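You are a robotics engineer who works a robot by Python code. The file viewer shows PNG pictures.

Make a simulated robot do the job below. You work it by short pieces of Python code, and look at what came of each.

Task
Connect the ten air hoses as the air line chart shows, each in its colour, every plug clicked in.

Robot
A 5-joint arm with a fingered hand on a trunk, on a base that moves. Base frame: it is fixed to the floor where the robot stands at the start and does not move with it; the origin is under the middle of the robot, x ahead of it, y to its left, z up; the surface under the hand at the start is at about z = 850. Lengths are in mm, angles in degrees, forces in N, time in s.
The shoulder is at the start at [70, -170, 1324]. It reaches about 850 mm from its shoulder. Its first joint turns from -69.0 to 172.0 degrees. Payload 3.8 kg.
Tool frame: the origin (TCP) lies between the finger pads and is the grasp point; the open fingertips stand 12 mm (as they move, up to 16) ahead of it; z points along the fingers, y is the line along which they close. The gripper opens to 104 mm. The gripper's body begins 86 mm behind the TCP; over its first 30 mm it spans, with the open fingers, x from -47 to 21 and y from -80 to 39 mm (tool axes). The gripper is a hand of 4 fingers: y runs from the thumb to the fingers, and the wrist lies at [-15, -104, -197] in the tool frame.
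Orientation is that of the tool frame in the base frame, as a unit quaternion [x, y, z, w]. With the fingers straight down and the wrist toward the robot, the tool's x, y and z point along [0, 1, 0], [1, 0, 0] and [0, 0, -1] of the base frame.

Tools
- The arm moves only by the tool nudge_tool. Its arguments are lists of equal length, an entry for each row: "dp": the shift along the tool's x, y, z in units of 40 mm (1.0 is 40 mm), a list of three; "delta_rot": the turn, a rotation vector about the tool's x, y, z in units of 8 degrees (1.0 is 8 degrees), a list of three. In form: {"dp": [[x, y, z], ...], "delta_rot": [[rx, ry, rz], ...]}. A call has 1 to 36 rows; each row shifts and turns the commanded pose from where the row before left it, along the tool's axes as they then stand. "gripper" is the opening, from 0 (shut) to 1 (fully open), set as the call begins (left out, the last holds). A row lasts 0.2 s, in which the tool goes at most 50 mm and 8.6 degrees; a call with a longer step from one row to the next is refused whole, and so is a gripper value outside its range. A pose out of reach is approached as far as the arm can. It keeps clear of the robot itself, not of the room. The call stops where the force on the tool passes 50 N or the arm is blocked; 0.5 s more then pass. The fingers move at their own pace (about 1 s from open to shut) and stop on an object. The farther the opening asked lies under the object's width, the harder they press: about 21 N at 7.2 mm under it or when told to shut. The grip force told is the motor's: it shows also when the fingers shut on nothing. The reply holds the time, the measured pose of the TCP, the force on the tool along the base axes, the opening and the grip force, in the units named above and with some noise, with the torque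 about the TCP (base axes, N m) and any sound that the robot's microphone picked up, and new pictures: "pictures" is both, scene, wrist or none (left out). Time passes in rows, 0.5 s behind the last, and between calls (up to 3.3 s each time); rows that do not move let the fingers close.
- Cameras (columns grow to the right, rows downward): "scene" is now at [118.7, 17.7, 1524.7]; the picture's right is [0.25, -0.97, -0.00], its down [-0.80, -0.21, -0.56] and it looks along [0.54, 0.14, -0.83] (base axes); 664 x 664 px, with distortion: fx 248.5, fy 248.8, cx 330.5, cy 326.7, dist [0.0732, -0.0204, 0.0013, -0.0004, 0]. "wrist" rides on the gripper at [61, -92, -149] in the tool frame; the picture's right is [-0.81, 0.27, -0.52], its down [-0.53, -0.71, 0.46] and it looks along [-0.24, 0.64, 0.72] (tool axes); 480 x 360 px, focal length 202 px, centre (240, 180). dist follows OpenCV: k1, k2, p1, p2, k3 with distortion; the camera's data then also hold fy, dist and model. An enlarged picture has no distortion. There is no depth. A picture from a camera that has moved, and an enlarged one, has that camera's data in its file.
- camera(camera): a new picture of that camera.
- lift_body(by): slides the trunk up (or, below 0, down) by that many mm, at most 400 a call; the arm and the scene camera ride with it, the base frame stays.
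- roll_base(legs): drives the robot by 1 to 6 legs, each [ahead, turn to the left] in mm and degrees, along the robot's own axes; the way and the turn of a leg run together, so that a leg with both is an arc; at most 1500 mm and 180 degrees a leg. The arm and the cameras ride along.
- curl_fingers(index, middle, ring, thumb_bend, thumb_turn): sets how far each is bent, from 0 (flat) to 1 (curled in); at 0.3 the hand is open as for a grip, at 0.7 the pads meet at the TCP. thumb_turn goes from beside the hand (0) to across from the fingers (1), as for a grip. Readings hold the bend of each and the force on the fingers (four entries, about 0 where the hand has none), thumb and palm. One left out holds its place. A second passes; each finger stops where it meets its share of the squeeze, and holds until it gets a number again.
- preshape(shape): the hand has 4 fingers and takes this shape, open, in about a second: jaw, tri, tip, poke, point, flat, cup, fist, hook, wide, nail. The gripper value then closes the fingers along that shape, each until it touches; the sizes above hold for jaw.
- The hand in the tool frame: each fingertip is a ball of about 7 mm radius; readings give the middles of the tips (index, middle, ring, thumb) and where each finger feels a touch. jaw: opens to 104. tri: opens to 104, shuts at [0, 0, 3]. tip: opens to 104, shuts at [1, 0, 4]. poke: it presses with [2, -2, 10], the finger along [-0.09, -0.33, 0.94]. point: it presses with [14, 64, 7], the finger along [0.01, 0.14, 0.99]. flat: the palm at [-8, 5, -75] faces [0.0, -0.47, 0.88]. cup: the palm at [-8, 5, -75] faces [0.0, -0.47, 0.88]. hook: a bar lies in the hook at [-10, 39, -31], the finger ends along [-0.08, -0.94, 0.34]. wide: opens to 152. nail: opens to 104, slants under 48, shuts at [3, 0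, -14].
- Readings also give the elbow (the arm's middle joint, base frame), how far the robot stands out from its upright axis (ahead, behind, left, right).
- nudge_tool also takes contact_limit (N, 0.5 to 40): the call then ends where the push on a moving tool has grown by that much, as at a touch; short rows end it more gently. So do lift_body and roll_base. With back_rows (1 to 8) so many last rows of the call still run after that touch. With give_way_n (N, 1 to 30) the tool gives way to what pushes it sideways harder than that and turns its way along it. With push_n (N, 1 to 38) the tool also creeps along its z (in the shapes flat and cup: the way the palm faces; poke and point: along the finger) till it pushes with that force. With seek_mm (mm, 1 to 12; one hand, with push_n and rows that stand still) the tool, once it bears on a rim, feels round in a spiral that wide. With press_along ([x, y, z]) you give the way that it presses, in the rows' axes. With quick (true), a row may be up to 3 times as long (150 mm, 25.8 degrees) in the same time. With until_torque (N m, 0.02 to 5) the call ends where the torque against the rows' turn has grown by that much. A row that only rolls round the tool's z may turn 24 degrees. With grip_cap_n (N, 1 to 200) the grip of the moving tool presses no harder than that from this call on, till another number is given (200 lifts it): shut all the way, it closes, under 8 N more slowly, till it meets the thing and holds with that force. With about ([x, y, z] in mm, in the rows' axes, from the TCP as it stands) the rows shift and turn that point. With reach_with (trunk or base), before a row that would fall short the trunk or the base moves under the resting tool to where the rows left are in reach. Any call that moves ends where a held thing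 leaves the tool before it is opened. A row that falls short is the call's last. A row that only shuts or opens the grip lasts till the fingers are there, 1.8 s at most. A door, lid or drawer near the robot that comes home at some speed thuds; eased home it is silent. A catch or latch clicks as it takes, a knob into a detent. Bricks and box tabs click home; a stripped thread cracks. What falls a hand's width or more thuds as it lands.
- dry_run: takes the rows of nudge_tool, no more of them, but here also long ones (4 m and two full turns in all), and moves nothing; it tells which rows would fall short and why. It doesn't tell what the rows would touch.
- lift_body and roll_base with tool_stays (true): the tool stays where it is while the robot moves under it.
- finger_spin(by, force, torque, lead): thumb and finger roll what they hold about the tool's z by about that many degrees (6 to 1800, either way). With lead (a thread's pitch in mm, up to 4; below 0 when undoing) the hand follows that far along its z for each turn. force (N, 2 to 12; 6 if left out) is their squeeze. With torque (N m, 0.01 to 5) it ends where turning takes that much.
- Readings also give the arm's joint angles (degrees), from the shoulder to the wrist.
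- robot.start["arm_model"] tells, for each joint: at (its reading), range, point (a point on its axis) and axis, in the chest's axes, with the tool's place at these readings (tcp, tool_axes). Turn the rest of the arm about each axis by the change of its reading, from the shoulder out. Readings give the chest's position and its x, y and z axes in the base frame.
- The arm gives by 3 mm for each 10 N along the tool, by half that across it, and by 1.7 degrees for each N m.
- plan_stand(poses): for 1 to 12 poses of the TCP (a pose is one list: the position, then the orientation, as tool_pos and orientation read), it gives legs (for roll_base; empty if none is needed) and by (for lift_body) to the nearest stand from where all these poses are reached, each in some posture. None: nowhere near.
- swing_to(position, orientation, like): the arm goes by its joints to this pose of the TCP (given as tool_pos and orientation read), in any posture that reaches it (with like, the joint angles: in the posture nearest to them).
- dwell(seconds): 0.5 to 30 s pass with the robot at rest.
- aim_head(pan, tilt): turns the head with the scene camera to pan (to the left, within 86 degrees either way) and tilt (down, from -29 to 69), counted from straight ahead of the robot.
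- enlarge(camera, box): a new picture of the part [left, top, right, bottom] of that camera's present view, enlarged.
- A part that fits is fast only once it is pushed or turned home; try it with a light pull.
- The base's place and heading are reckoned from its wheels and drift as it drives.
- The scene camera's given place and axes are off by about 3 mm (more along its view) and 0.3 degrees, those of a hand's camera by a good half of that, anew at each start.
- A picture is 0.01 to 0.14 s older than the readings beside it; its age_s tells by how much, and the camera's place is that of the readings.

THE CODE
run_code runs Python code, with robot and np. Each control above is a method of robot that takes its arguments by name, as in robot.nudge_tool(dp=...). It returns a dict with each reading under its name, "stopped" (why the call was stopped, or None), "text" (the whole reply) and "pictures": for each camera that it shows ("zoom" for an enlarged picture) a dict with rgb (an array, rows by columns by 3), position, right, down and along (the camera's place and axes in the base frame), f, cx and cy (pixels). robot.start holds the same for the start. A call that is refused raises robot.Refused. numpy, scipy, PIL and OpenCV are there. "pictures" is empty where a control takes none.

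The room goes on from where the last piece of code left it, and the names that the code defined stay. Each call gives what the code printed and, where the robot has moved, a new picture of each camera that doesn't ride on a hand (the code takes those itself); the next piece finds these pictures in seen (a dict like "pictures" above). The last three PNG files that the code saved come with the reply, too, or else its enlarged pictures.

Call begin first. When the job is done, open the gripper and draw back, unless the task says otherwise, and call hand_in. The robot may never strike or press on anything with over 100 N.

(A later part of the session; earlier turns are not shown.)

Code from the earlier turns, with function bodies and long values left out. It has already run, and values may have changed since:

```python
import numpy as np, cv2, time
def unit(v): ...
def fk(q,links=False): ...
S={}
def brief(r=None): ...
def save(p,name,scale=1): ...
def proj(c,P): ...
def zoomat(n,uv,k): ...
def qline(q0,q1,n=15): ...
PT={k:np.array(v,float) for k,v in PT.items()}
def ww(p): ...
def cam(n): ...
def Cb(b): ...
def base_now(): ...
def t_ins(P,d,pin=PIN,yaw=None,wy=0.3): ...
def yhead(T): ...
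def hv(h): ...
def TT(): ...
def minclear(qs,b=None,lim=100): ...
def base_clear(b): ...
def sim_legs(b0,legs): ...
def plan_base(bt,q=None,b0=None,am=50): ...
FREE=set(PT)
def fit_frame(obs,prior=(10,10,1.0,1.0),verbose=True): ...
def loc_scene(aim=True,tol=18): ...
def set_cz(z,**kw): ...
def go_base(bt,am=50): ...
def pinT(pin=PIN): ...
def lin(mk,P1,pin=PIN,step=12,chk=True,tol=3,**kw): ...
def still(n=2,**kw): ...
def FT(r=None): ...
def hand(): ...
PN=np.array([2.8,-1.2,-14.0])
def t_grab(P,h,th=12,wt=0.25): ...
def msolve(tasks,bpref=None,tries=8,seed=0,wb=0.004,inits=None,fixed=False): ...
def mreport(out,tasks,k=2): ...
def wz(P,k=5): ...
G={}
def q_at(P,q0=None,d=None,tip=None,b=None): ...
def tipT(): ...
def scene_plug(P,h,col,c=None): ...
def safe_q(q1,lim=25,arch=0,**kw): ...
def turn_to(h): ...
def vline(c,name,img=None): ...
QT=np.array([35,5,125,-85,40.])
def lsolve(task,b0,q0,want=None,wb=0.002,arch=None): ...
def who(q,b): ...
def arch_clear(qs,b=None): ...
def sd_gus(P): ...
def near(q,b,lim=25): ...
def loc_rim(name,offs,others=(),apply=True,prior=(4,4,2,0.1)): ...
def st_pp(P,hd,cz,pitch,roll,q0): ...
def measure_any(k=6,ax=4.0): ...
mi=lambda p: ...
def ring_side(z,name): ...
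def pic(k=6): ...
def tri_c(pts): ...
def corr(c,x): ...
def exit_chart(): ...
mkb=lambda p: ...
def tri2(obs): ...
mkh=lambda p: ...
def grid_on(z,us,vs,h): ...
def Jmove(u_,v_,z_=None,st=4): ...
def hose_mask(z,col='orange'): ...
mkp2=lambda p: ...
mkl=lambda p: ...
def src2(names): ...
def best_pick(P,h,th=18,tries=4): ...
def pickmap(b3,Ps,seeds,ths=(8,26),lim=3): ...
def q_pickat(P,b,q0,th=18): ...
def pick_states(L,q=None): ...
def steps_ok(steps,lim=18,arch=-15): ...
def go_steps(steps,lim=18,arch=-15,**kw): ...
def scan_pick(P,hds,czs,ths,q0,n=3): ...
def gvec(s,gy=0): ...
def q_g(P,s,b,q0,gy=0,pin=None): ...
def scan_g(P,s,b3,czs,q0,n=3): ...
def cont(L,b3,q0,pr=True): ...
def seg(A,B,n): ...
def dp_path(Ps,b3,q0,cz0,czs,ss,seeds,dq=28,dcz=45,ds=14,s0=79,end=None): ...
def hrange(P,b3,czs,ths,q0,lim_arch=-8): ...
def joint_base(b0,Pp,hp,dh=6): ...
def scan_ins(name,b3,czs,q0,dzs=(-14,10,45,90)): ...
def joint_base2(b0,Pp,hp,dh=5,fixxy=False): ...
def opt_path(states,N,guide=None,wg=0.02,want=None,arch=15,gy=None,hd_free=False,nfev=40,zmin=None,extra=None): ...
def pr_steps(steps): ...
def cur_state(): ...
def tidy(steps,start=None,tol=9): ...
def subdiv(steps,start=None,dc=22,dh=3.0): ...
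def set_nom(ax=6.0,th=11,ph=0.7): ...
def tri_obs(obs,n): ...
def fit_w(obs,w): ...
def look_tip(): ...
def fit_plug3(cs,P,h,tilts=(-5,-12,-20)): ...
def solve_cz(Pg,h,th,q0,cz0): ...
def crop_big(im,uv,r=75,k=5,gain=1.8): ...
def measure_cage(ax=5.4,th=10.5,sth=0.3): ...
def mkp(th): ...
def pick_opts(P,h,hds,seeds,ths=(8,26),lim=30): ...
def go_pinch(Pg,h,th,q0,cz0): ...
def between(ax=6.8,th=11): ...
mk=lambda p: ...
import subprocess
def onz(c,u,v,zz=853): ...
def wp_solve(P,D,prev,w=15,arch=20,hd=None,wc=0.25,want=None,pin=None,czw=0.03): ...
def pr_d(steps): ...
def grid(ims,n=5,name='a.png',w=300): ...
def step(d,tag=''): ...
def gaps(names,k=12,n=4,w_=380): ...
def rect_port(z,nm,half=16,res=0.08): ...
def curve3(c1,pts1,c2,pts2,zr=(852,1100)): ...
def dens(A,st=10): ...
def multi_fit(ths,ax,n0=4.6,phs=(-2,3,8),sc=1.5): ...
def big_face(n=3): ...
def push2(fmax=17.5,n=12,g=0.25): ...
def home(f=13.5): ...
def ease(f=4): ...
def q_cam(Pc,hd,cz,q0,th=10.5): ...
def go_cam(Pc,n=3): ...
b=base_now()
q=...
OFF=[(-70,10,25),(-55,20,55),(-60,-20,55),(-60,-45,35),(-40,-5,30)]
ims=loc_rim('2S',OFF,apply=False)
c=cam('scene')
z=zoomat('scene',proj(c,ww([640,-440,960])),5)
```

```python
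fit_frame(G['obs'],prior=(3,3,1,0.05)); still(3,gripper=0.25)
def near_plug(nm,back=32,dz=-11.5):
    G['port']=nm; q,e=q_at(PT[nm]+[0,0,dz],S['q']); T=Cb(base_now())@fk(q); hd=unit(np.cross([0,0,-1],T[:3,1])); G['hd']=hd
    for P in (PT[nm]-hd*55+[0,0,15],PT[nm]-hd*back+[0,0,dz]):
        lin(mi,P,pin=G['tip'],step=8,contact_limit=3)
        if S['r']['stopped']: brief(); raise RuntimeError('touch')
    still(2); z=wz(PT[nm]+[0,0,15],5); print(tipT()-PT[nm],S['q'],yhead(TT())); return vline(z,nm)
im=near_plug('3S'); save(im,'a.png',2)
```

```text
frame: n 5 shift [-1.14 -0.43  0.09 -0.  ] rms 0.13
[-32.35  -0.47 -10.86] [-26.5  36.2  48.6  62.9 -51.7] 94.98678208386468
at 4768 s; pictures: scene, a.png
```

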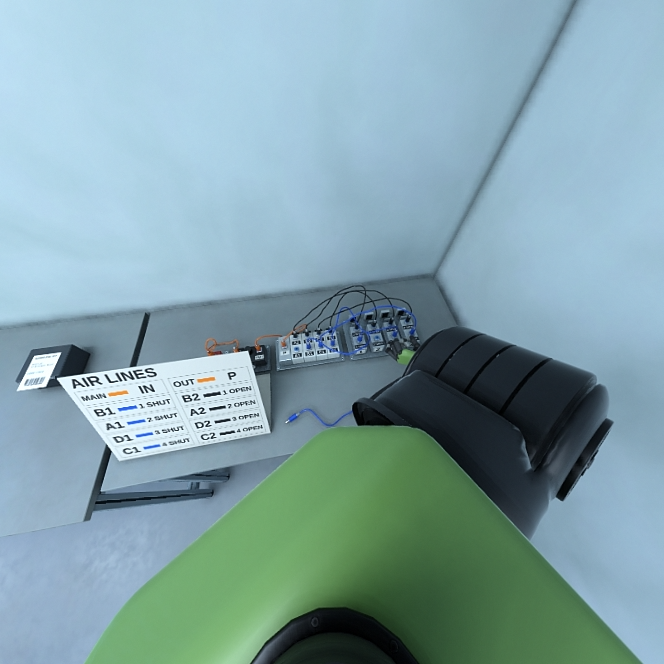

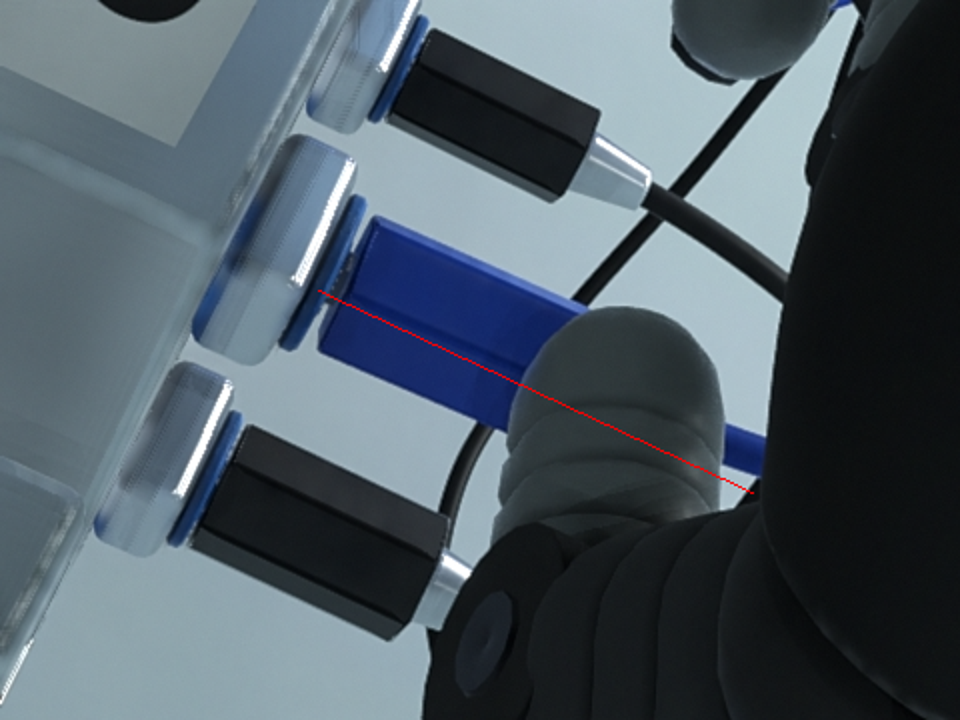

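```python
def grip_plug(nm,off=(-0.7,0.9,-12.5)):
    lin(mi,PT[nm]+np.array(off),pin=G['tip'],step=4,contact_limit=2.5,chk=False)
    if S['r']['stopped']: brief(); raise RuntimeError('touch')
    still(2); e=PT[nm]+np.array(off)-tipT()
    if np.linalg.norm(e)>0.9: step(e,'fix')
    im1=vline(wz(PT[nm]+[0,0,12],6),nm)
    r=still(8,gripper=0.0,grip_cap_n=6); hand(); print(FT(),tipT()-PT[nm],r.get('touch'))
    for i in range(2):
        F=FT()
        if np.linalg.norm(F[:2])>1.2: step(np.r_[np.clip(0.3*F[:2],-1,1),0],'centre')
    im2=vline(wz(PT[nm]+[0,0,12],6),nm); save(np.hstack([im1,im2]),'a.png',1.6)
grip_plug('3S')
```

```text
fix [ -1.3   0.5 -11.7] [-0.1  0.2  0. ] [] 0.0 0.0 None
w 7.4 ff 5.7 fF [6.1, 0.0, 0.1, 0.1, 6.6, 0.1] tips [3.5, 10.0, -13.9] [3.0, -14.0, -13.3]
[ 0.09 -0.17  0.17] [ -1.43   0.46 -11.48] [[1.6, 4.8, -9.3], None, None, [4.8, -8.7, -8.2]]
at 4774 s; pictures: scene, a.png
```

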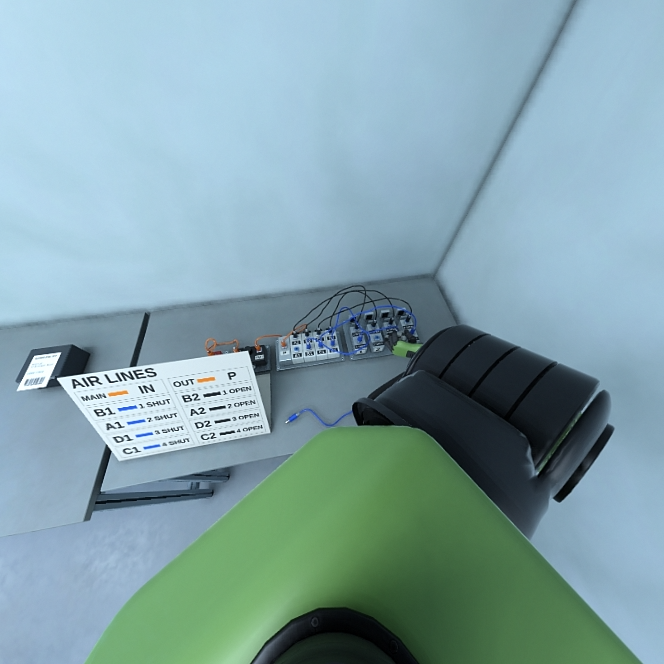

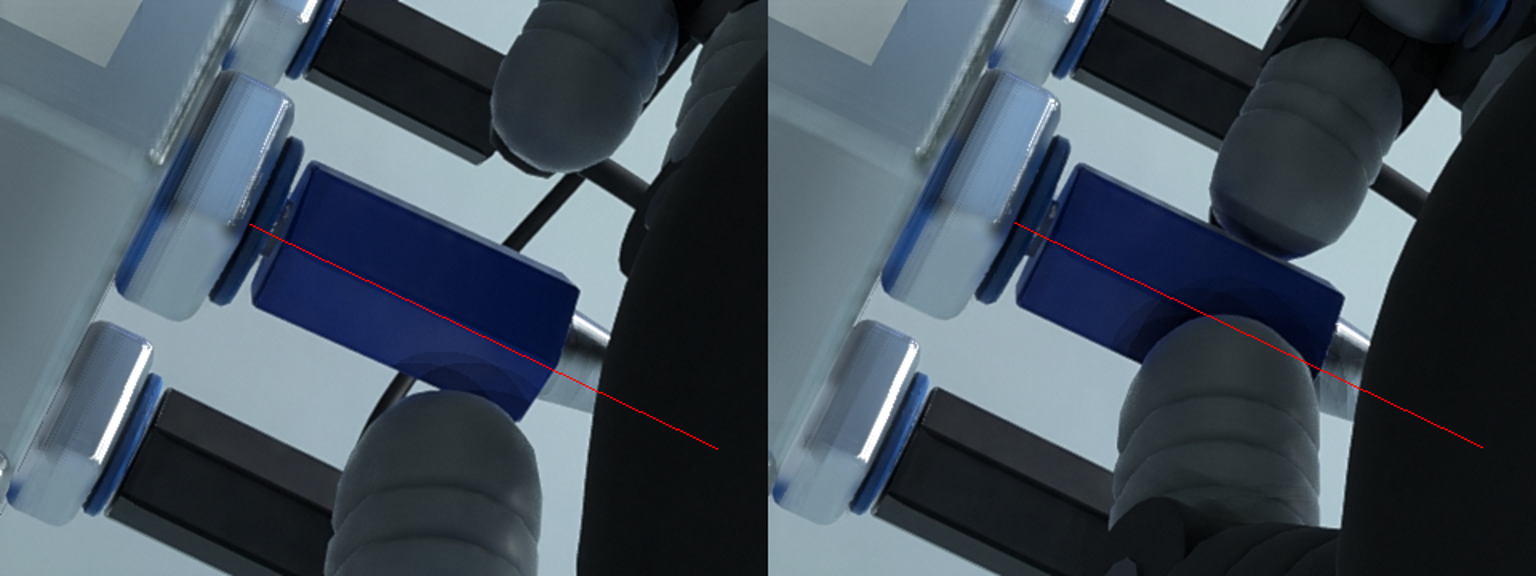

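```python
def press_home(nm,f=13):
    r=still(4,gripper=0.0,grip_cap_n=200); hand(); print(FT())
    for i in range(10):
        F=FT()
        if F[2]>f: break
        lat=np.clip(0.2*F[:2]*(np.abs(F[:2])>0.9),-.4,.4); step([lat[0],lat[1],-1.5])
    im1=wz(PT[nm]+[0,0,10],6); ease(); still(5,gripper=0.25); print(FT())
    im2=wz(PT[nm]+[0,0,10],6); save(np.hstack([im1['rgb'],im2['rgb']]),'a.png',1.6)
press_home('3S')
```

```text
w 5.1 ff 20.9 fF [21.2, 0.0, 0.0, 0.0, 20.4, 0.0] tips [3.1, 8.7, -12.3] [2.8, -13.7, -13.9]
[0.31 0.06 0.28]
 [ -1.8   1.2 -12.7] [ 0.3 -0.8  3.3] [] 20.6 20.8 [0.6, 4.2, -8.6]
 [ -0.6  -0.1 -12.8] [-0.6 -0.8  5.8] [] 20.2 20.8 [0.2, 4.2, -8.5]
 [ -1.    2.6 -15.1] [ 0.4 -1.5  7.7] [] 19.4 21.6 [-0.1, 4.0, -8.0]
 [ -0.8   2.5 -15.3] [-0.6 -1.7  9.7] [] 20.3 22.2 [-0.1, 4.8, -7.9]
 [ -1.2   1.3 -16. ] [-1.5 -1.5 14.7] [] 21.1 23.5 [0.6, 4.0, -9.2]
 [ -1.3   0.7 -15.7] [ 0.1 -0.2  6. ] [] 21.4 22.8 [1.2, 3.7, -9.0]
 [ -0.7   0.3 -15.4] [-0.3  0.8  3.7] [] 20.4 21.8 [2.2, 4.0, -8.9]
[-0.2   0.41  0.79]
at 4784 s; pictures: scene, a.png
```

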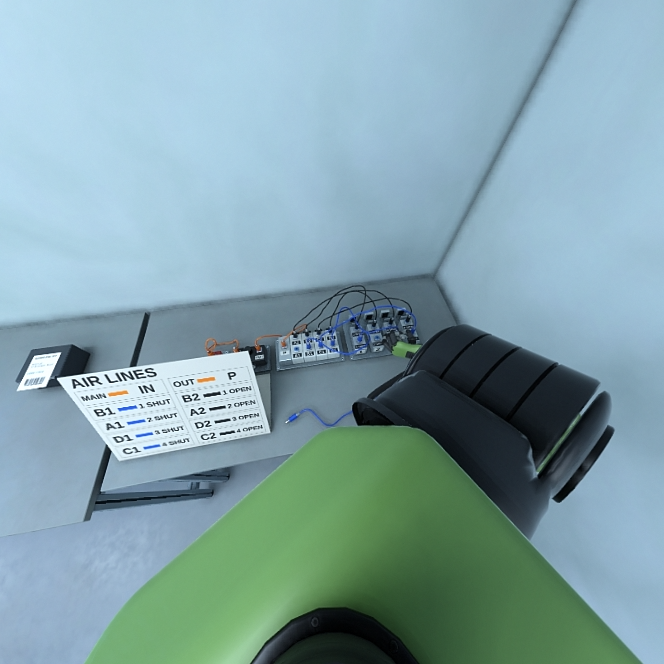

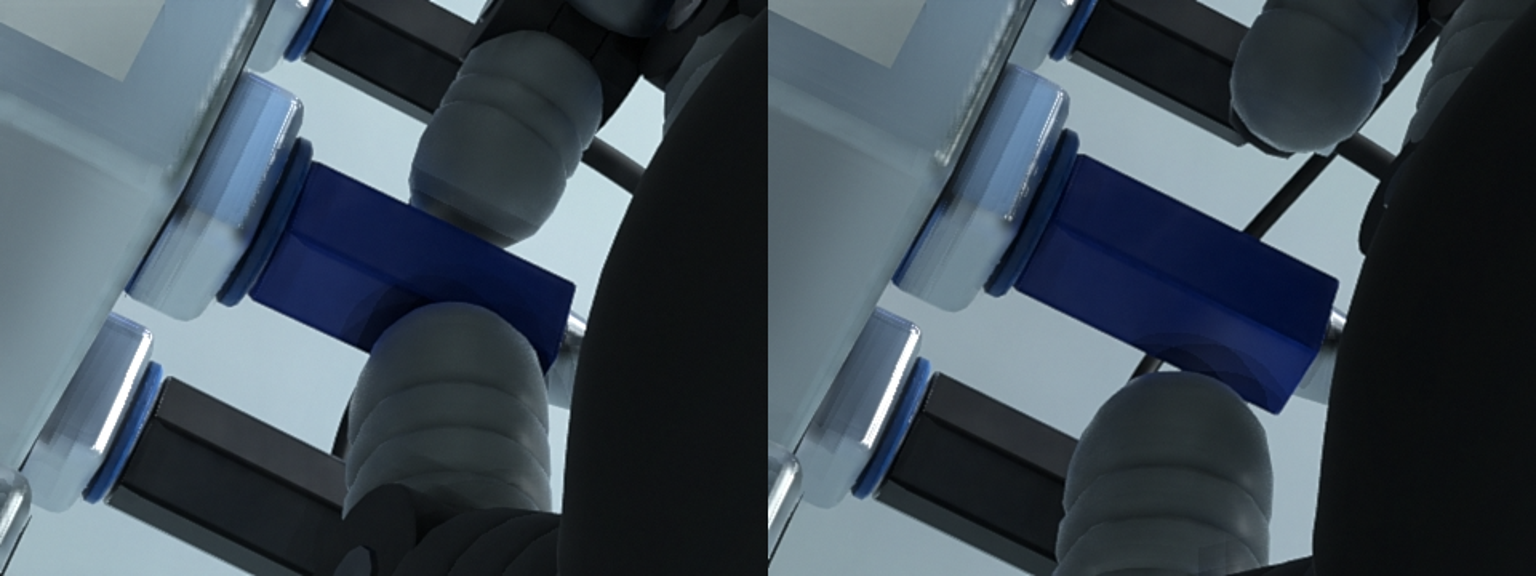

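```python
def back_out(nm,back=45,up=4):
    P=tipT()
    for Q in (P-G['hd']*18+[0,0,2],P-G['hd']*back+[0,0,up+10]):
        lin(mi,Q,pin=G['tip'],step=5,contact_limit=3,chk=False)
        if S['r']['stopped']: brief(); raise RuntimeError('touch')
back_out('3S'); go_cam([455,-760,916],3); ims=gaps(['3S','3O','4S','4O']); grid(ims,n=4,w=400,name='b.png')
go_cam([440,-590,925],5); im=near_plug('1S'); save(im,'a.png',1.6)
```

```text
cam [ 455. -759.  918.] [-24.9  40.1  32.1  78.8 -47.3]
cam [ 440. -590.  923.] [-36.5  32.2  76.5  45.4 -58. ]
[-33.29  -0.91 -10.01] [-28.4  26.5  72.5  38.9 -60.4] 91.90587859135145
at 4807 s; pictures: scene, b.png, a.png
```

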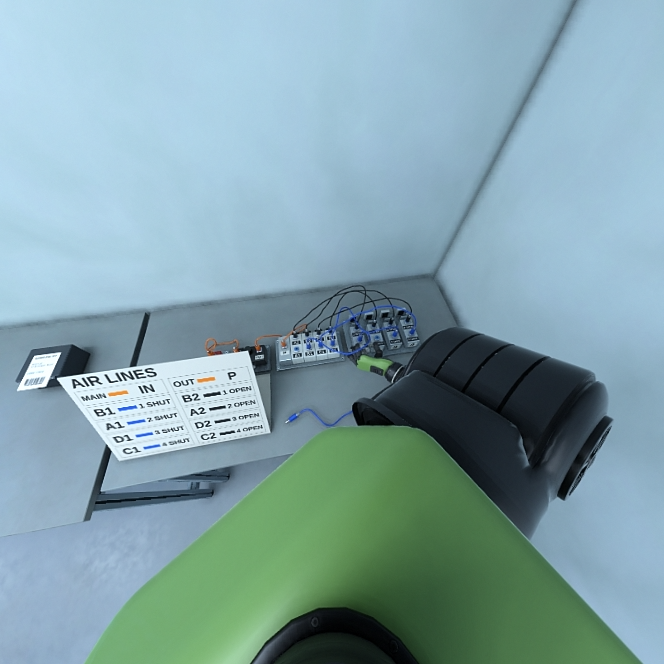

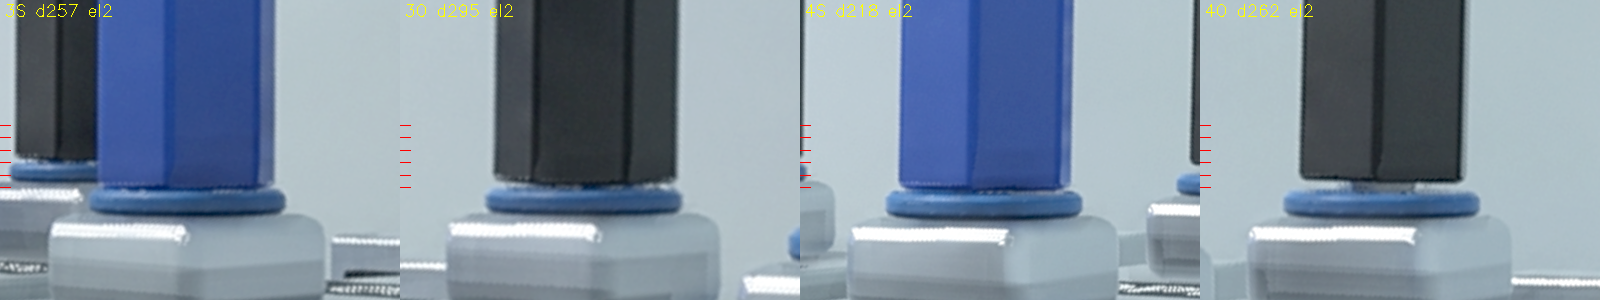

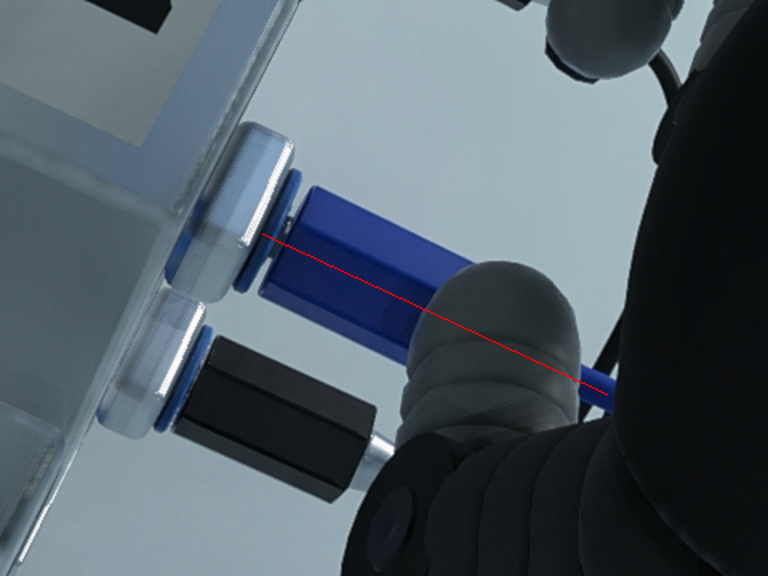

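```python
grip_plug('1S',off=(-0.5,0.4,-12.0))
import shutil; shutil.copy('a.png','b.png') if False else None
F=FT(); r=S['r']
if np.linalg.norm(F[:2])<2 and 4<r['width']<11 and r['finger forces'][0]>3 and r['finger forces'][4]>3: press_home('1S')
```

```text
fix [ -0.6   0.6 -11.6] [-0.4 -0.1 -0.1] [] 0.1 0.0 None
w 7.8 ff 6.2 fF [5.8, 0.0, 0.1, 0.0, 6.6, 0.1] tips [4.1, 9.8, -13.4] [2.5, -14.3, -15.2]
[-0.43 -0.45  0.53] [  0.     0.65 -11.82] [[0.0, 4.8, -8.3], None, None, [1.1, -9.1, -9.2]]
w 6.0 ff 20.7 fF [18.9, 0.0, 0.1, 0.1, 19.6, 0.0] tips [4.1, 9.8, -13.4] [2.7, -14.4, -14.5]
[-1.19  0.68  1.18]
 [ -1.7   0.8 -12.4] [-0.9 -0.2  3.1] [] 19.1 21.2 [-0.6, 4.7, -7.5]
 [ -1.7   0.8 -13. ] [-1.1 -0.7  5.7] [] 19.0 21.7 [-0.5, 5.4, -7.0]
 [ -1.5   1.9 -12.4] [-1.3 -0.5  8. ] [] 19.3 22.6 [-0.2, 4.5, -6.2]
 [ -2.1   2.3 -14.3] [-1.6 -1.1  9. ] [] 18.5 22.7 [-0.1, 3.6, -6.8]
 [ -0.9   1.4 -15.1] [-2.6 -2.5 13.2] [] 17.4 24.3 [-0.4, 4.4, -6.7]
 [ -2.2   1.  -14.4] [-2.5 -1.1  7.7] [] 18.3 22.2 [0.4, 3.3, -7.5]
 [ -2.6   0.6 -14.2] [-1.4  0.   4.8] [] 18.1 20.5 [-0.1, 4.0, -6.6]
 [ -2.8  -0.3 -13.7] [-2.4  0.3  1.8] [] 19.2 20.8 [0.2, 2.9, -9.1]
[-0.48 -0.1   0.47]
at 4824 s; pictures: scene, a.png
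```

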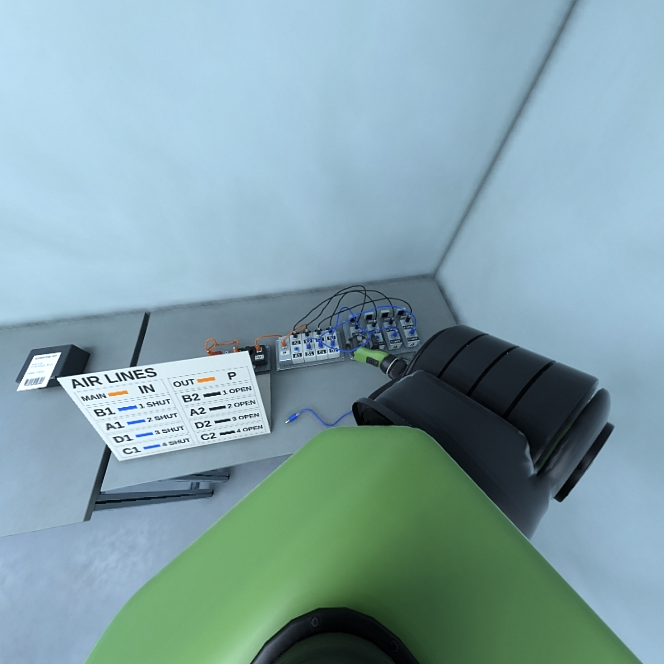

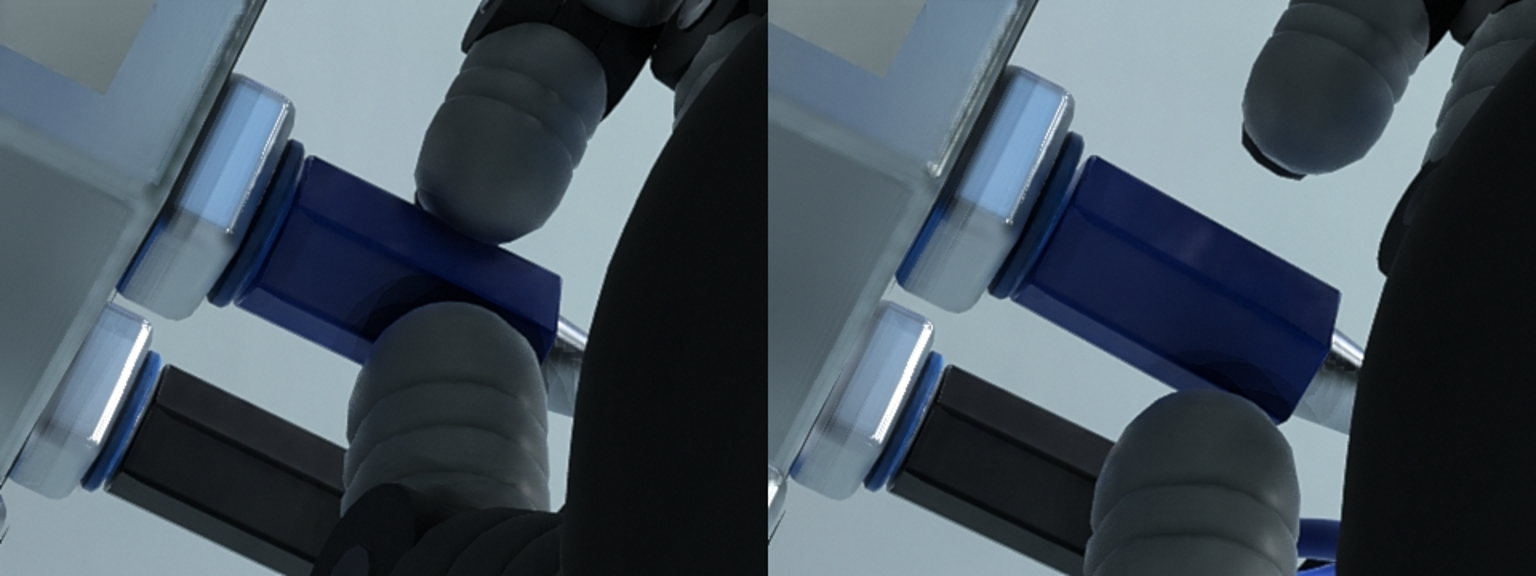

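```python
back_out('1S',back=55); go_cam([430,-540,945],3)
c=cam('scene'); z=zoomat('scene',proj(c,ww([450,-330,860])),4); save(z['rgb'],'a.png',1.3)
Pp,h2,im=scene_plug([430,-197],110,'blue',c); G['stiff']=(Pp,h2)
set_nom(5.5,10.5,0.5)
for b3 in ([-66,-230,14],[-66,-230,25],[-66,-230,35],[-20,-260,20],[-20,-260,32],[30,-280,28]):
    for nm in ('A1','2S'):
        print(nm,b3,end=' '); scan_ins(nm,np.array(b3,float),(1440,),[0,10,70,10,-75],dzs=(-13,40))
```

```text
cam [ 430. -543.  945.] [-38.9  29.3  88.5  35.2 -61. ]
scene plug [ 430.77 -194.6   856.5 ] 115.7 0.54
A1 [-66, -230, 14] cz 1440: | -13 e0 yh68 ac83 hc78 ab145 hb2 ar-4 [ 27.  -2.  32.  22. -86.] | 40 e0 yh68 ac90 hc67 ab167 hb28 ar-4
2S [-66, -230, 14] cz 1440: | -13 e0 yh56 ac322 hc320 ab146 hb-6 ar-37 [ 22.  21.  33.  25. -64.] | 40 e0 yh57 ac331 hc326 ab173 hb26 ar-33
A1 [-66, -230, 25] cz 1440: | -13 e0 yh74 ac103 hc81 ab142 hb3 ar-7 [ 17.   9.  48.  17. -75.] | 40 e0 yh74 ac110 hc76 ab163 hb29 ar-7
2S [-66, -230, 25] cz 1440: | -13 e0 yh65 ac356 hc328 ab146 hb-8 ar-37 [ 11.  32.  34.  33. -52.] | 40 e0 yh70 ac376 hc335 ab168 hb26 ar-26
A1 [-66, -230, 35] cz 1440: | -13 e0 yh81 ac129 hc84 ab134 hb-2 ar-9 [  8.  20.  54.  18. -64.] | 40 e0 yh82 ac136 hc80 ab155 hb30 ar-9
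2S [-66, -230, 35] cz 1440: | -13 e0 yh74 ac370 hc336 ab141 hb-1 ar-32 [  7.  40.  19.  51. -44.] | 40 e0 yh84 ac419 hc346 ab153 hb30 ar-26
A1 [-20, -260, 20] cz 1440: | -13 e0 yh73 ac99 hc80 ab143 hb3 ar-7 [ 13.  -0.  55.  13. -84.] | 40 e0 yh73 ac106 hc74 ab164 hb29 ar-7
2S [-20, -260, 20] cz 1440: | -13 e0 yh67 ac363 hc330 ab146 hb-7 ar-36 [  3.  28.  54.  24. -56.] | 40 e0 yh69 ac374 hc334 ab168 hb26 ar-27
A1 [-20, -260, 32] cz 1440: | -13 e0 yh82 ac129 hc84 ab134 hb-2 ar-9 [  4.  14.  63.  13. -70.] | 40 e0 yh82 ac135 hc80 ab155 hb30 ar-9
2S [-20, -260, 32] cz 1440: | -13 e0 yh82 ac413 hc337 ab133 hb6 ar-27 [ -6.  39.  42.  44. -44.] | 40 e0 yh90 ac444 hc351 ab144 hb32 ar-24
A1 [30, -280, 28] cz 1440: | -13 e0 yh80 ac123 hc83 ab136 hb-1 ar-9 [  0.   5.  71.  10. -79.] | 40 e0 yh80 ac129 hc80 ab158 hb30 ar-9
2S [30, -280, 28] cz 1440: | -13 e0 yh84 ac423 hc338 ab131 hb7 ar-26 [-13.  37.  58.  38. -48.] | 40 e0 yh92 ac449 hc351 ab141 hb32 ar-25
at 4832 s; pictures: scene, a.png
```

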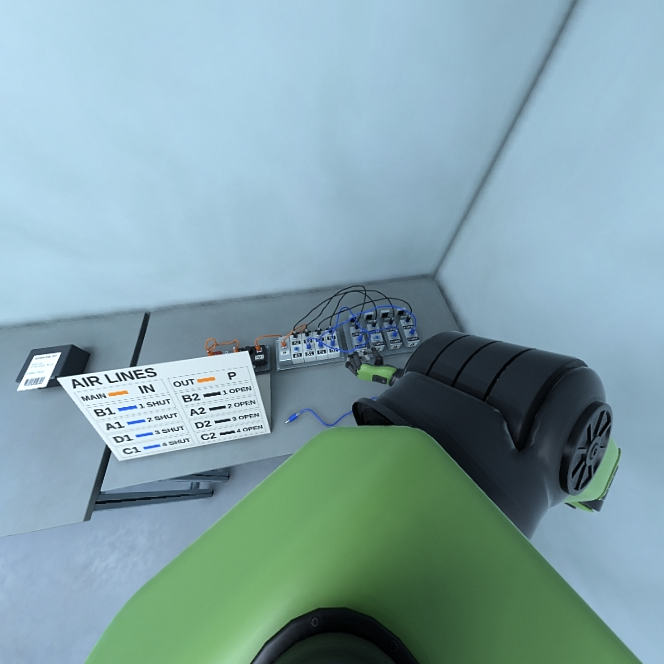

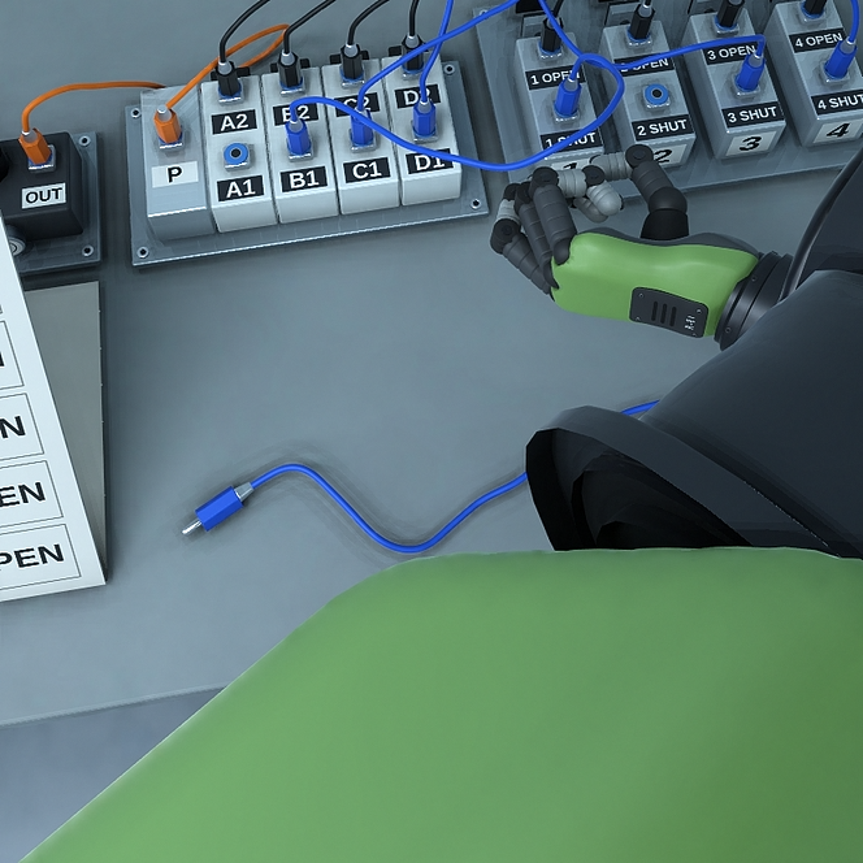

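```python
import time; t0=time.time()
print(subprocess.run("date -u",shell=True,capture_output=True,text=True).stdout); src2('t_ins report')
print('first pick')
Pg=G['stiff'][0]-hv(116)*5.5+[0,0,2]
for b3 in ([-66,-230,14],[-66,-230,20],[-90,-240,22],[-66,-200,18],[-100,-280,26],[-60,-260,22]):
    r=hrange(Pg,np.array(b3,float),(1478,1440,1400),(8,12,18),np.array([-10,0,95,-47,14.]),lim_arch=0); print(b3,r[-3:],r[:1]); 
    scan_ins('A1',np.array(b3,float),(1460,),[0,10,70,10,-75],dzs=(-13,))
print(time.time()-t0)
```

```text
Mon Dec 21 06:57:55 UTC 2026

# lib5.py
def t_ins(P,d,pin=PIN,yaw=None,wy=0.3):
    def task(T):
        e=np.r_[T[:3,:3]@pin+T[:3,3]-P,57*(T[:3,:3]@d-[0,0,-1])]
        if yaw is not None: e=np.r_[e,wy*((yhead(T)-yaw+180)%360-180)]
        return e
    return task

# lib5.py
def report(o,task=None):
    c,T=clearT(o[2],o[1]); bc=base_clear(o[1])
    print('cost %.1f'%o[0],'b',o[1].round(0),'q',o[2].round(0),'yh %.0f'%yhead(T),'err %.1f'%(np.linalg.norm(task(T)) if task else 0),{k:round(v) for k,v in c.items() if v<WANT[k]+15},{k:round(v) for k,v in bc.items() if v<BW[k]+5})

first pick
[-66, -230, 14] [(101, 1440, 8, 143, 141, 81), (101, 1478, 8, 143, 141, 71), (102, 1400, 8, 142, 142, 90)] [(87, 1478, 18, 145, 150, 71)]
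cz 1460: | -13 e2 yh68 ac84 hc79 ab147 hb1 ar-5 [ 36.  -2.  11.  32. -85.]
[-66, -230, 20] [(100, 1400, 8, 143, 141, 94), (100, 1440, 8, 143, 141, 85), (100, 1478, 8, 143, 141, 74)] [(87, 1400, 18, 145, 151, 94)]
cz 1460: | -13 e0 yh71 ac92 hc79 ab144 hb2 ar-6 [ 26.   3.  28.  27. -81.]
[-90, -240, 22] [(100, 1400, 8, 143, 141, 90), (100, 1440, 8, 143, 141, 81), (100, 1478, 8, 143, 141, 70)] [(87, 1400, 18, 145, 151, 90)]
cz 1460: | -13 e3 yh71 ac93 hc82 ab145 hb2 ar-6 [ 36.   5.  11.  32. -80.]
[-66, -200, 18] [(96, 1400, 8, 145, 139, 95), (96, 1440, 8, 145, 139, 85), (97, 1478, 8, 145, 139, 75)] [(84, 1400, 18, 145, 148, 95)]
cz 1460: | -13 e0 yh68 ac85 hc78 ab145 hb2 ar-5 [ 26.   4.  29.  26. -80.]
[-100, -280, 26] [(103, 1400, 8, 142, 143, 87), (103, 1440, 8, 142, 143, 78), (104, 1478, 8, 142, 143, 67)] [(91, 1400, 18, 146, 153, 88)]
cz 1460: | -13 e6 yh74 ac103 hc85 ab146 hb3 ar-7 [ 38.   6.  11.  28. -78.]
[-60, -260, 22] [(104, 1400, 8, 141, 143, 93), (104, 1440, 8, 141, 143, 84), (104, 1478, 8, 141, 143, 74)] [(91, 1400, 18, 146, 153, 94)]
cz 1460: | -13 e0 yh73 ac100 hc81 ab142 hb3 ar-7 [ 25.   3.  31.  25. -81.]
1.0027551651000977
at 4832 s; pictures: none, as the robot has not moved
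```

```python
for b3 in ([-50,-300,22],[-50,-300,28],[-50,-340,26],[-50,-340,32],[-20,-330,26],[-50,-380,32],[0,-300,22]):
    r=hrange(Pg,np.array(b3,float),(1478,1440),(8,12,18),np.array([-10,0,95,-47,14.]),lim_arch=0); print(b3,r[-2:],r[:1],{k:round(v) for k,v in base_clear(np.r_[b3,1450]).items()}); 
    scan_ins('A1',np.array(b3,float),(1440,),[0,10,70,10,-75],dzs=(-13,))
for yw in (66,70,74,78,82):
    T=np.eye(4)
    tk=t_ins(PT['A1']+[0,0,-13],G['d'],pin=G['tip'],yaw=yw,wy=2); b,q=lsolve(tk,[-40,-280,24,1440],[13,0,55,13,-84.],want={'hand-blocks':-20}); print('    ',near(q,b,8))
```

```text
[-50, -300, 22] [(109, 1440, 8, 139, 145, 82), (109, 1478, 8, 140, 145, 72)] [(96, 1440, 18, 143, 155, 82)] {'col': 341, 'wall': 248, 'legs': 362, 'other': 115, 'chest': 334}
cz 1440: | -13 e0 yh75 ac107 hc82 ab141 hb3 ar-7 [ 21.  -0.  42.  18. -84.]
[-50, -300, 28] [(109, 1440, 8, 140, 145, 86), (109, 1478, 8, 140, 145, 75)] [(96, 1440, 18, 143, 155, 86)] {'col': 328, 'wall': 248, 'legs': 362, 'other': 115, 'chest': 332}
cz 1440: | -13 e0 yh78 ac118 hc83 ab138 hb1 ar-8 [ 16.   6.  49.  16. -78.]
[-50, -340, 26] [(113, 1478, 8, 138, 146, 69), (114, 1440, 8, 138, 147, 80)] [(100, 1440, 18, 139, 157, 80)] {'col': 332, 'wall': 208, 'legs': 331, 'other': 115, 'chest': 333}
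cz 1440: | -13 e0 yh78 ac119 hc83 ab138 hb0 ar-8 [ 22.   1.  41.  18. -84.]
[-50, -340, 32] [(113, 1440, 8, 139, 146, 84), (113, 1478, 8, 139, 146, 73)] [(100, 1440, 18, 140, 157, 84)] {'col': 319, 'wall': 208, 'legs': 331, 'other': 115, 'chest': 331}
cz 1440: | -13 e0 yh82 ac130 hc84 ab134 hb-2 ar-9 [ 17.   7.  48.  16. -78.]
[-20, -330, 26] [(114, 1440, 8, 138, 147, 86), (114, 1478, 8, 138, 147, 76)] [(100, 1478, 18, 140, 157, 75)] {'col': 302, 'wall': 218, 'legs': 320, 'other': 145, 'chest': 317}
cz 1440: | -13 e0 yh79 ac119 hc83 ab137 hb0 ar-8 [ 14.   0.  53.  14. -84.]
[-50, -380, 32] [(117, 1440, 8, 138, 148, 79), (117, 1478, 8, 138, 148, 68)] [(104, 1440, 18, 137, 158, 79)] {'col': 319, 'wall': 168, 'legs': 302, 'other': 115, 'chest': 331}
cz 1440: | -13 e0 yh83 ac133 hc84 ab133 hb-3 ar-9 [ 22.   3.  42.  18. -81.]
[0, -300, 22] [(98, 1478, 18, 141, 156, 79), (106, 1478, 12, 139, 150, 80)] [(98, 1478, 18, 141, 156, 79)] {'col': 291, 'wall': 248, 'legs': 332, 'other': 165, 'chest': 310}
cz 1440: | -13 e0 yh75 ac109 hc82 ab140 hb2 ar-7 [ 11.  -2.  58.  13. -86.]
theta -79 arch -3 cost 0.0 b [ -38. -197.   13. 1431.] q [ 17.  -1.  51.  13. -85.] yh 66 err 0.0 {'hand-blocks': 1, 'self': 10} {}
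     ['b:[3, 30, -14] [650, -199, 929] 1', 'b:[5, 40, -25] [644, -186, 929] 2', 'b:[-11, 33, -30] [640, -191, 946] 6']
theta -79 arch -5 cost 0.0 b [ -45. -244.   17. 1437.] q [ 19.  -1.  47.  16. -85.] yh 70 err 0.0 {'hand-blocks': 2, 'self': 10} {}
     ['b:[3, 30, -14] [648, -199, 929] 2', 'b:[5, 40, -25] [641, -186, 929] 5', 'b:[1, -38, -19] [621, -261, 932] 6']
theta -79 arch -7 cost 0.0 b [ -41. -278.   22. 1440.] q [ 17.   1.  48.  16. -83.] yh 74 err 0.0 {'hand-blocks': 3, 'self': 20} {}
     ['b:[1, -38, -19] [623, -262, 932] 3', 'b:[3, 30, -14] [646, -198, 929] 4', 'b:[2, -26, -15] [630, -252, 931] 7']
theta -80 arch -8 cost 0.0 b [ -37. -282.   28. 1439.] q [ 12.   7.  55.  14. -77.] yh 78 err 0.0 {'hand-blocks': 1} {}
     ['b:[1, -38, -19] [625, -264, 932] 1', 'b:[3, 30, -14] [644, -198, 929] 5', 'b:[2, -26, -15] [631, -253, 931] 6']
theta -80 arch -9 cost 0.0 b [ -32. -282.   33. 1438.] q [  7.  13.  61.  13. -71.] yh 82 err 0.0 {'hand-blocks': -2} {}
     ['b:[1, -38, -19] [628, -265, 932] -2', 'b:[2, -26, -15] [633, -253, 931] 5', 'b:[3, 30, -14] [642, -198, 929] 7']
at 4832 s; pictures: none, as the robot has not moved
```

```python
t0=time.time()
for P,h in (([500,-555],-113),([470,-530],-115),([520,-560],-100),([460,-480],-130),([540,-580],-95)):
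    tk=t_grab(P,h,18,wt=0.05); o=msolve([tk],bpref=[125,-400,10,1400],tries=3); print(P,h); mreport(o,[tk],1)
print(time.time()-t0)
```

```text
[500, -555] -113
cost 0.0 b [ 163. -369.    0. 1474.] q [  19.   -1.   48. -108. -150.] yh 157 err 0.0 {'hand-table': 0, 'arm-blocks': 42, 'self': 10} {}

[470, -530] -115
cost 0.0 b [  94. -409.    0. 1469.] q [  32.   -6.   26.  -99. -143.] yh 155 err 0.0 {'hand-table': 0, 'arm-blocks': 53, 'self': 10} {}

[520, -560] -100
cost 0.0 b [ 126. -400.   10. 1463.] q [  23.    3.   44. -108. -155.] yh 170 err 0.0 {'hand-table': 0, 'arm-blocks': 43} {}

[460, -480] -130
cost 0.4 b [ 201. -218.  -16. 1480.] q [  17.   -1.   50. -108. -148.] yh 140 err 0.0 {'hand-table': 0, 'arm-blocks': 47, 'self': 10} {}

[540, -580] -95
cost 0.1 b [ 118. -398.   11. 1452.] q [  26.    6.   42. -108. -163.] yh 175 err 0.1 {'hand-table': 0, 'arm-blocks': 40, 'hand-blocks': 4} {}

8.41305422782898
at 4832 s; pictures: none, as the robot has not moved
```

```python
go_cam([400,-560,1000],2)
print(plan_base([-50,-300,22],am=40))
qs=qline(S['q'],QT,14); print(minclear(qs),arch_clear(qs),[round(arch_clear([q])) for q in qs])
```

```text
cam [ 401. -562.  998.] [-52.   38.6 101.6  38.1 -60.7]
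[[0, np.float64(-31.321594714070415)], [np.float64(-180.54198011877213), 0], [0, np.float64(23.424594281949823)]]
{'hand-blocks': 92, 'self': 55} -19.99091843618544 [48, 5, -4, -8, -20, -12, -10, 19, 57, 102, 110, 96, 98, 115]
at 4836 s; pictures: scene
```

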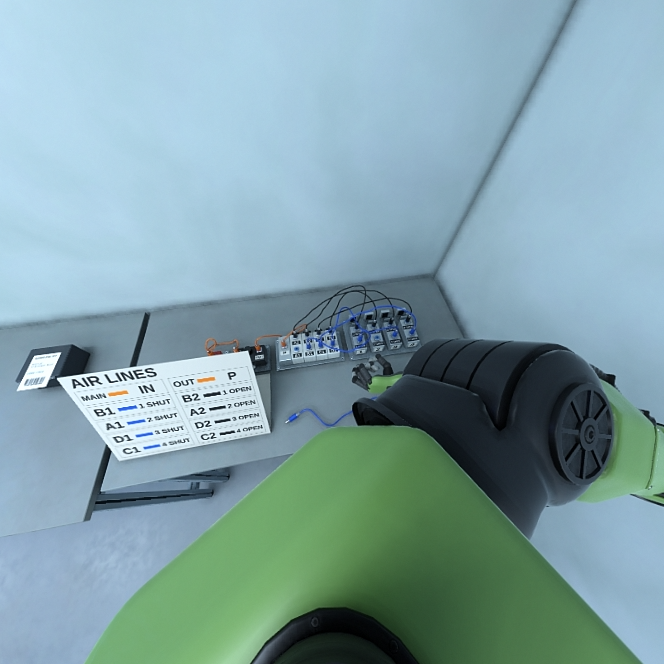

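```python
l=plan_base([-50,-300,22],am=40); print(min(arch_clear([S['q']],b) for b in sim_legs(base_now(),l)))
go_base([-50,-300,22],am=40); c=loc_scene(); print(base_now(),pinT(PN)); set_cz(1450)
c=cam('scene'); z=zoomat('scene',proj(c,ww([520,-330,880])),3.5); save(z['rgb'],'a.png',1.3)
b=base_now(); q=np.array([13,0,55,13,-84.])
for o in ((-70,-10,60),(-45,10,40),(-40,25,90),(-30,-15,45),(-15,5,45),(0,0,45),(0,10,90),(-60,-45,45)):
    q,e=q_at(PT['A1']+np.array(o,float),q); print(o,q.round(0),round(e,1),'yh %.0f'%yhead(Cb(b)@fk(q)),minclear([q],lim=35),round(arch_clear([q])))
```

```text
47.942539177437205
legs [[0.0, -31.0], [-181.0, 0.0], [0.0, 23.0]]
base [ -54.26 -301.27   22.18 1478.32]
frame: n 3 shift [-0.18  3.2   0.01  0.29] rms 0.05
[ -53.92 -300.98   21.89 1478.3 ] [ 299.08 -469.86 1030.98]
(-70, -10, 60) [  3.  -3.  81.  -3. -87.] 0.0 yh 75 {'self': 15} 51
(-45, 10, 40) [  9.  -3.  69.   3. -87.] 0.0 yh 76 {'self': 9} 35
(-40, 25, 90) [  9.  -5.  79.  -7. -89.] 0.0 yh 76 {'hand-chart': 23, 'self': 2} 48
(-30, -15, 45) [ 10.  -0.  69.   2. -84.] 0.0 yh 75 {'self': 21} 11
(-15, 5, 45) [ 14.  -2.  64.   4. -86.] 0.0 yh 75 {'self': 12} 6
(0, 0, 45) [ 17.  -0.  60.   5. -85.] 0.0 yh 75 {'hand-blocks': 34, 'self': 14} -7
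(0, 10, 90) [ 15.  -2.  72.  -5. -86.] 0.0 yh 75 {'self': 11} 25
(-60, -45, 45) [  3.   2.  78.   0. -82.] 0.0 yh 74 {'self': 33} 33
at 4843 s; pictures: scene, a.png
```

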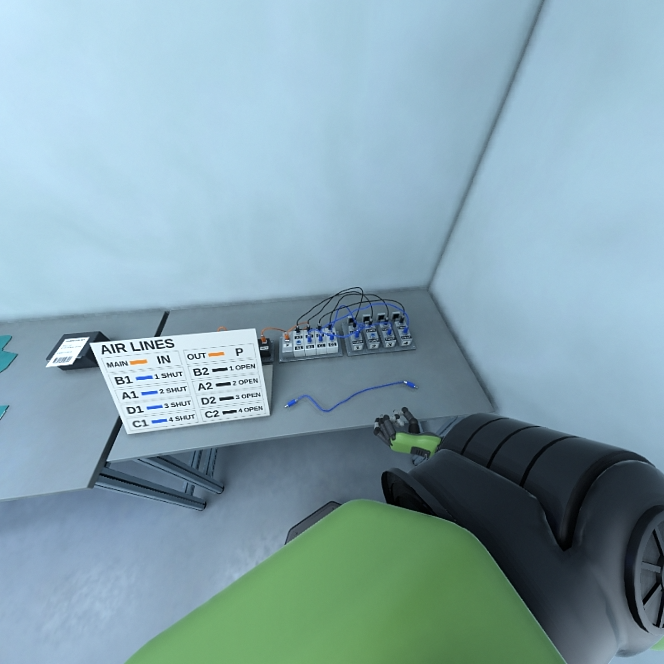

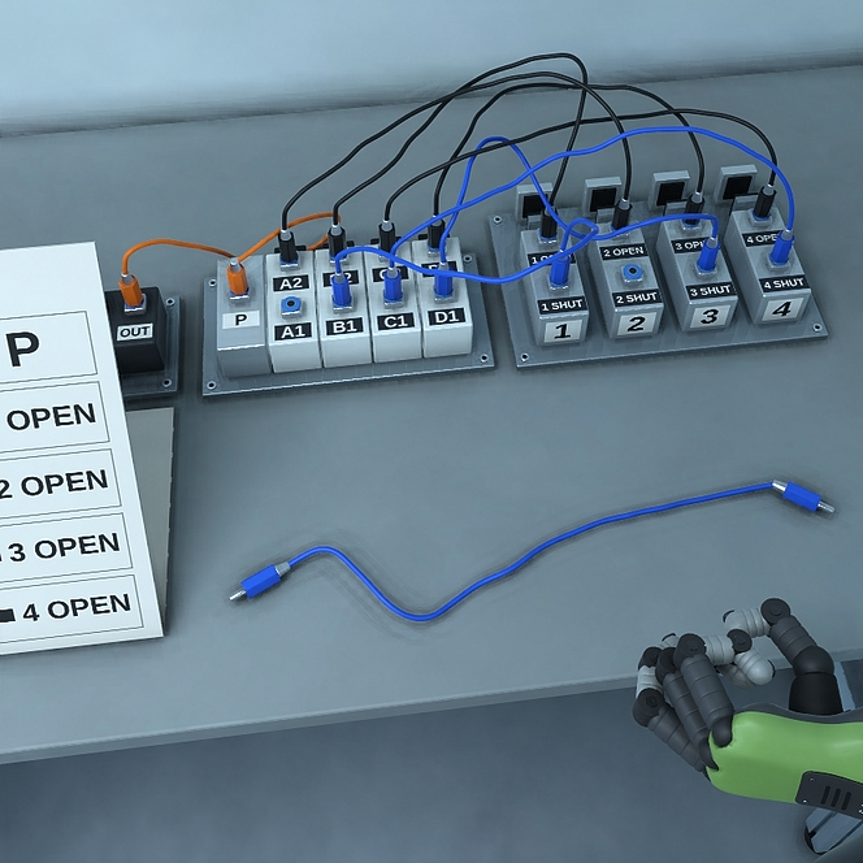

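```python
q,e=q_at(PT['A1']+[-110,-40,60],np.array([3,0,81,-3,-84.])); safe_q(q,lim=25,arch=10,step=25)
OFF=[(-70,-10,60),(-40,15,90),(-45,10,40),(-15,5,48),(0,10,90),(-30,-15,45),(-60,-45,50)]
ims=loc_rim('A1',OFF,apply=False); grid(ims,n=4)
```

```text
(-70, -10, 60) A1 [-3.3  1. ] s 0.33 r 3.6 cam [-235.  -40.   62.]
(-40, 15, 90) A1 [-1.1  1. ] s 0.43 r 3.6 cam [-197.  -24.   91.]
(-45, 10, 40) A1 [-5.8 -0.4] s 0.29 r 3.6 cam [-205.  -29.   40.]
(-15, 5, 48) A1 [-3.3  0.6] s 0.32 r 3.6 cam [-176.  -39.   49.]
(0, 10, 90) A1 [-1.5  1.6] s 0.54 r 3.2 cam [-162.  -37.   91.]
(-30, -15, 45) A1 [0.  1.4] s 0.08 r 3.2 cam [-197.  -53.   45.]
(-60, -45, 50) A1 [-1.6  1.7] s 0.23 r 3.6 cam [-235.  -72.   52.]
at 4861 s; pictures: scene, a.png
```

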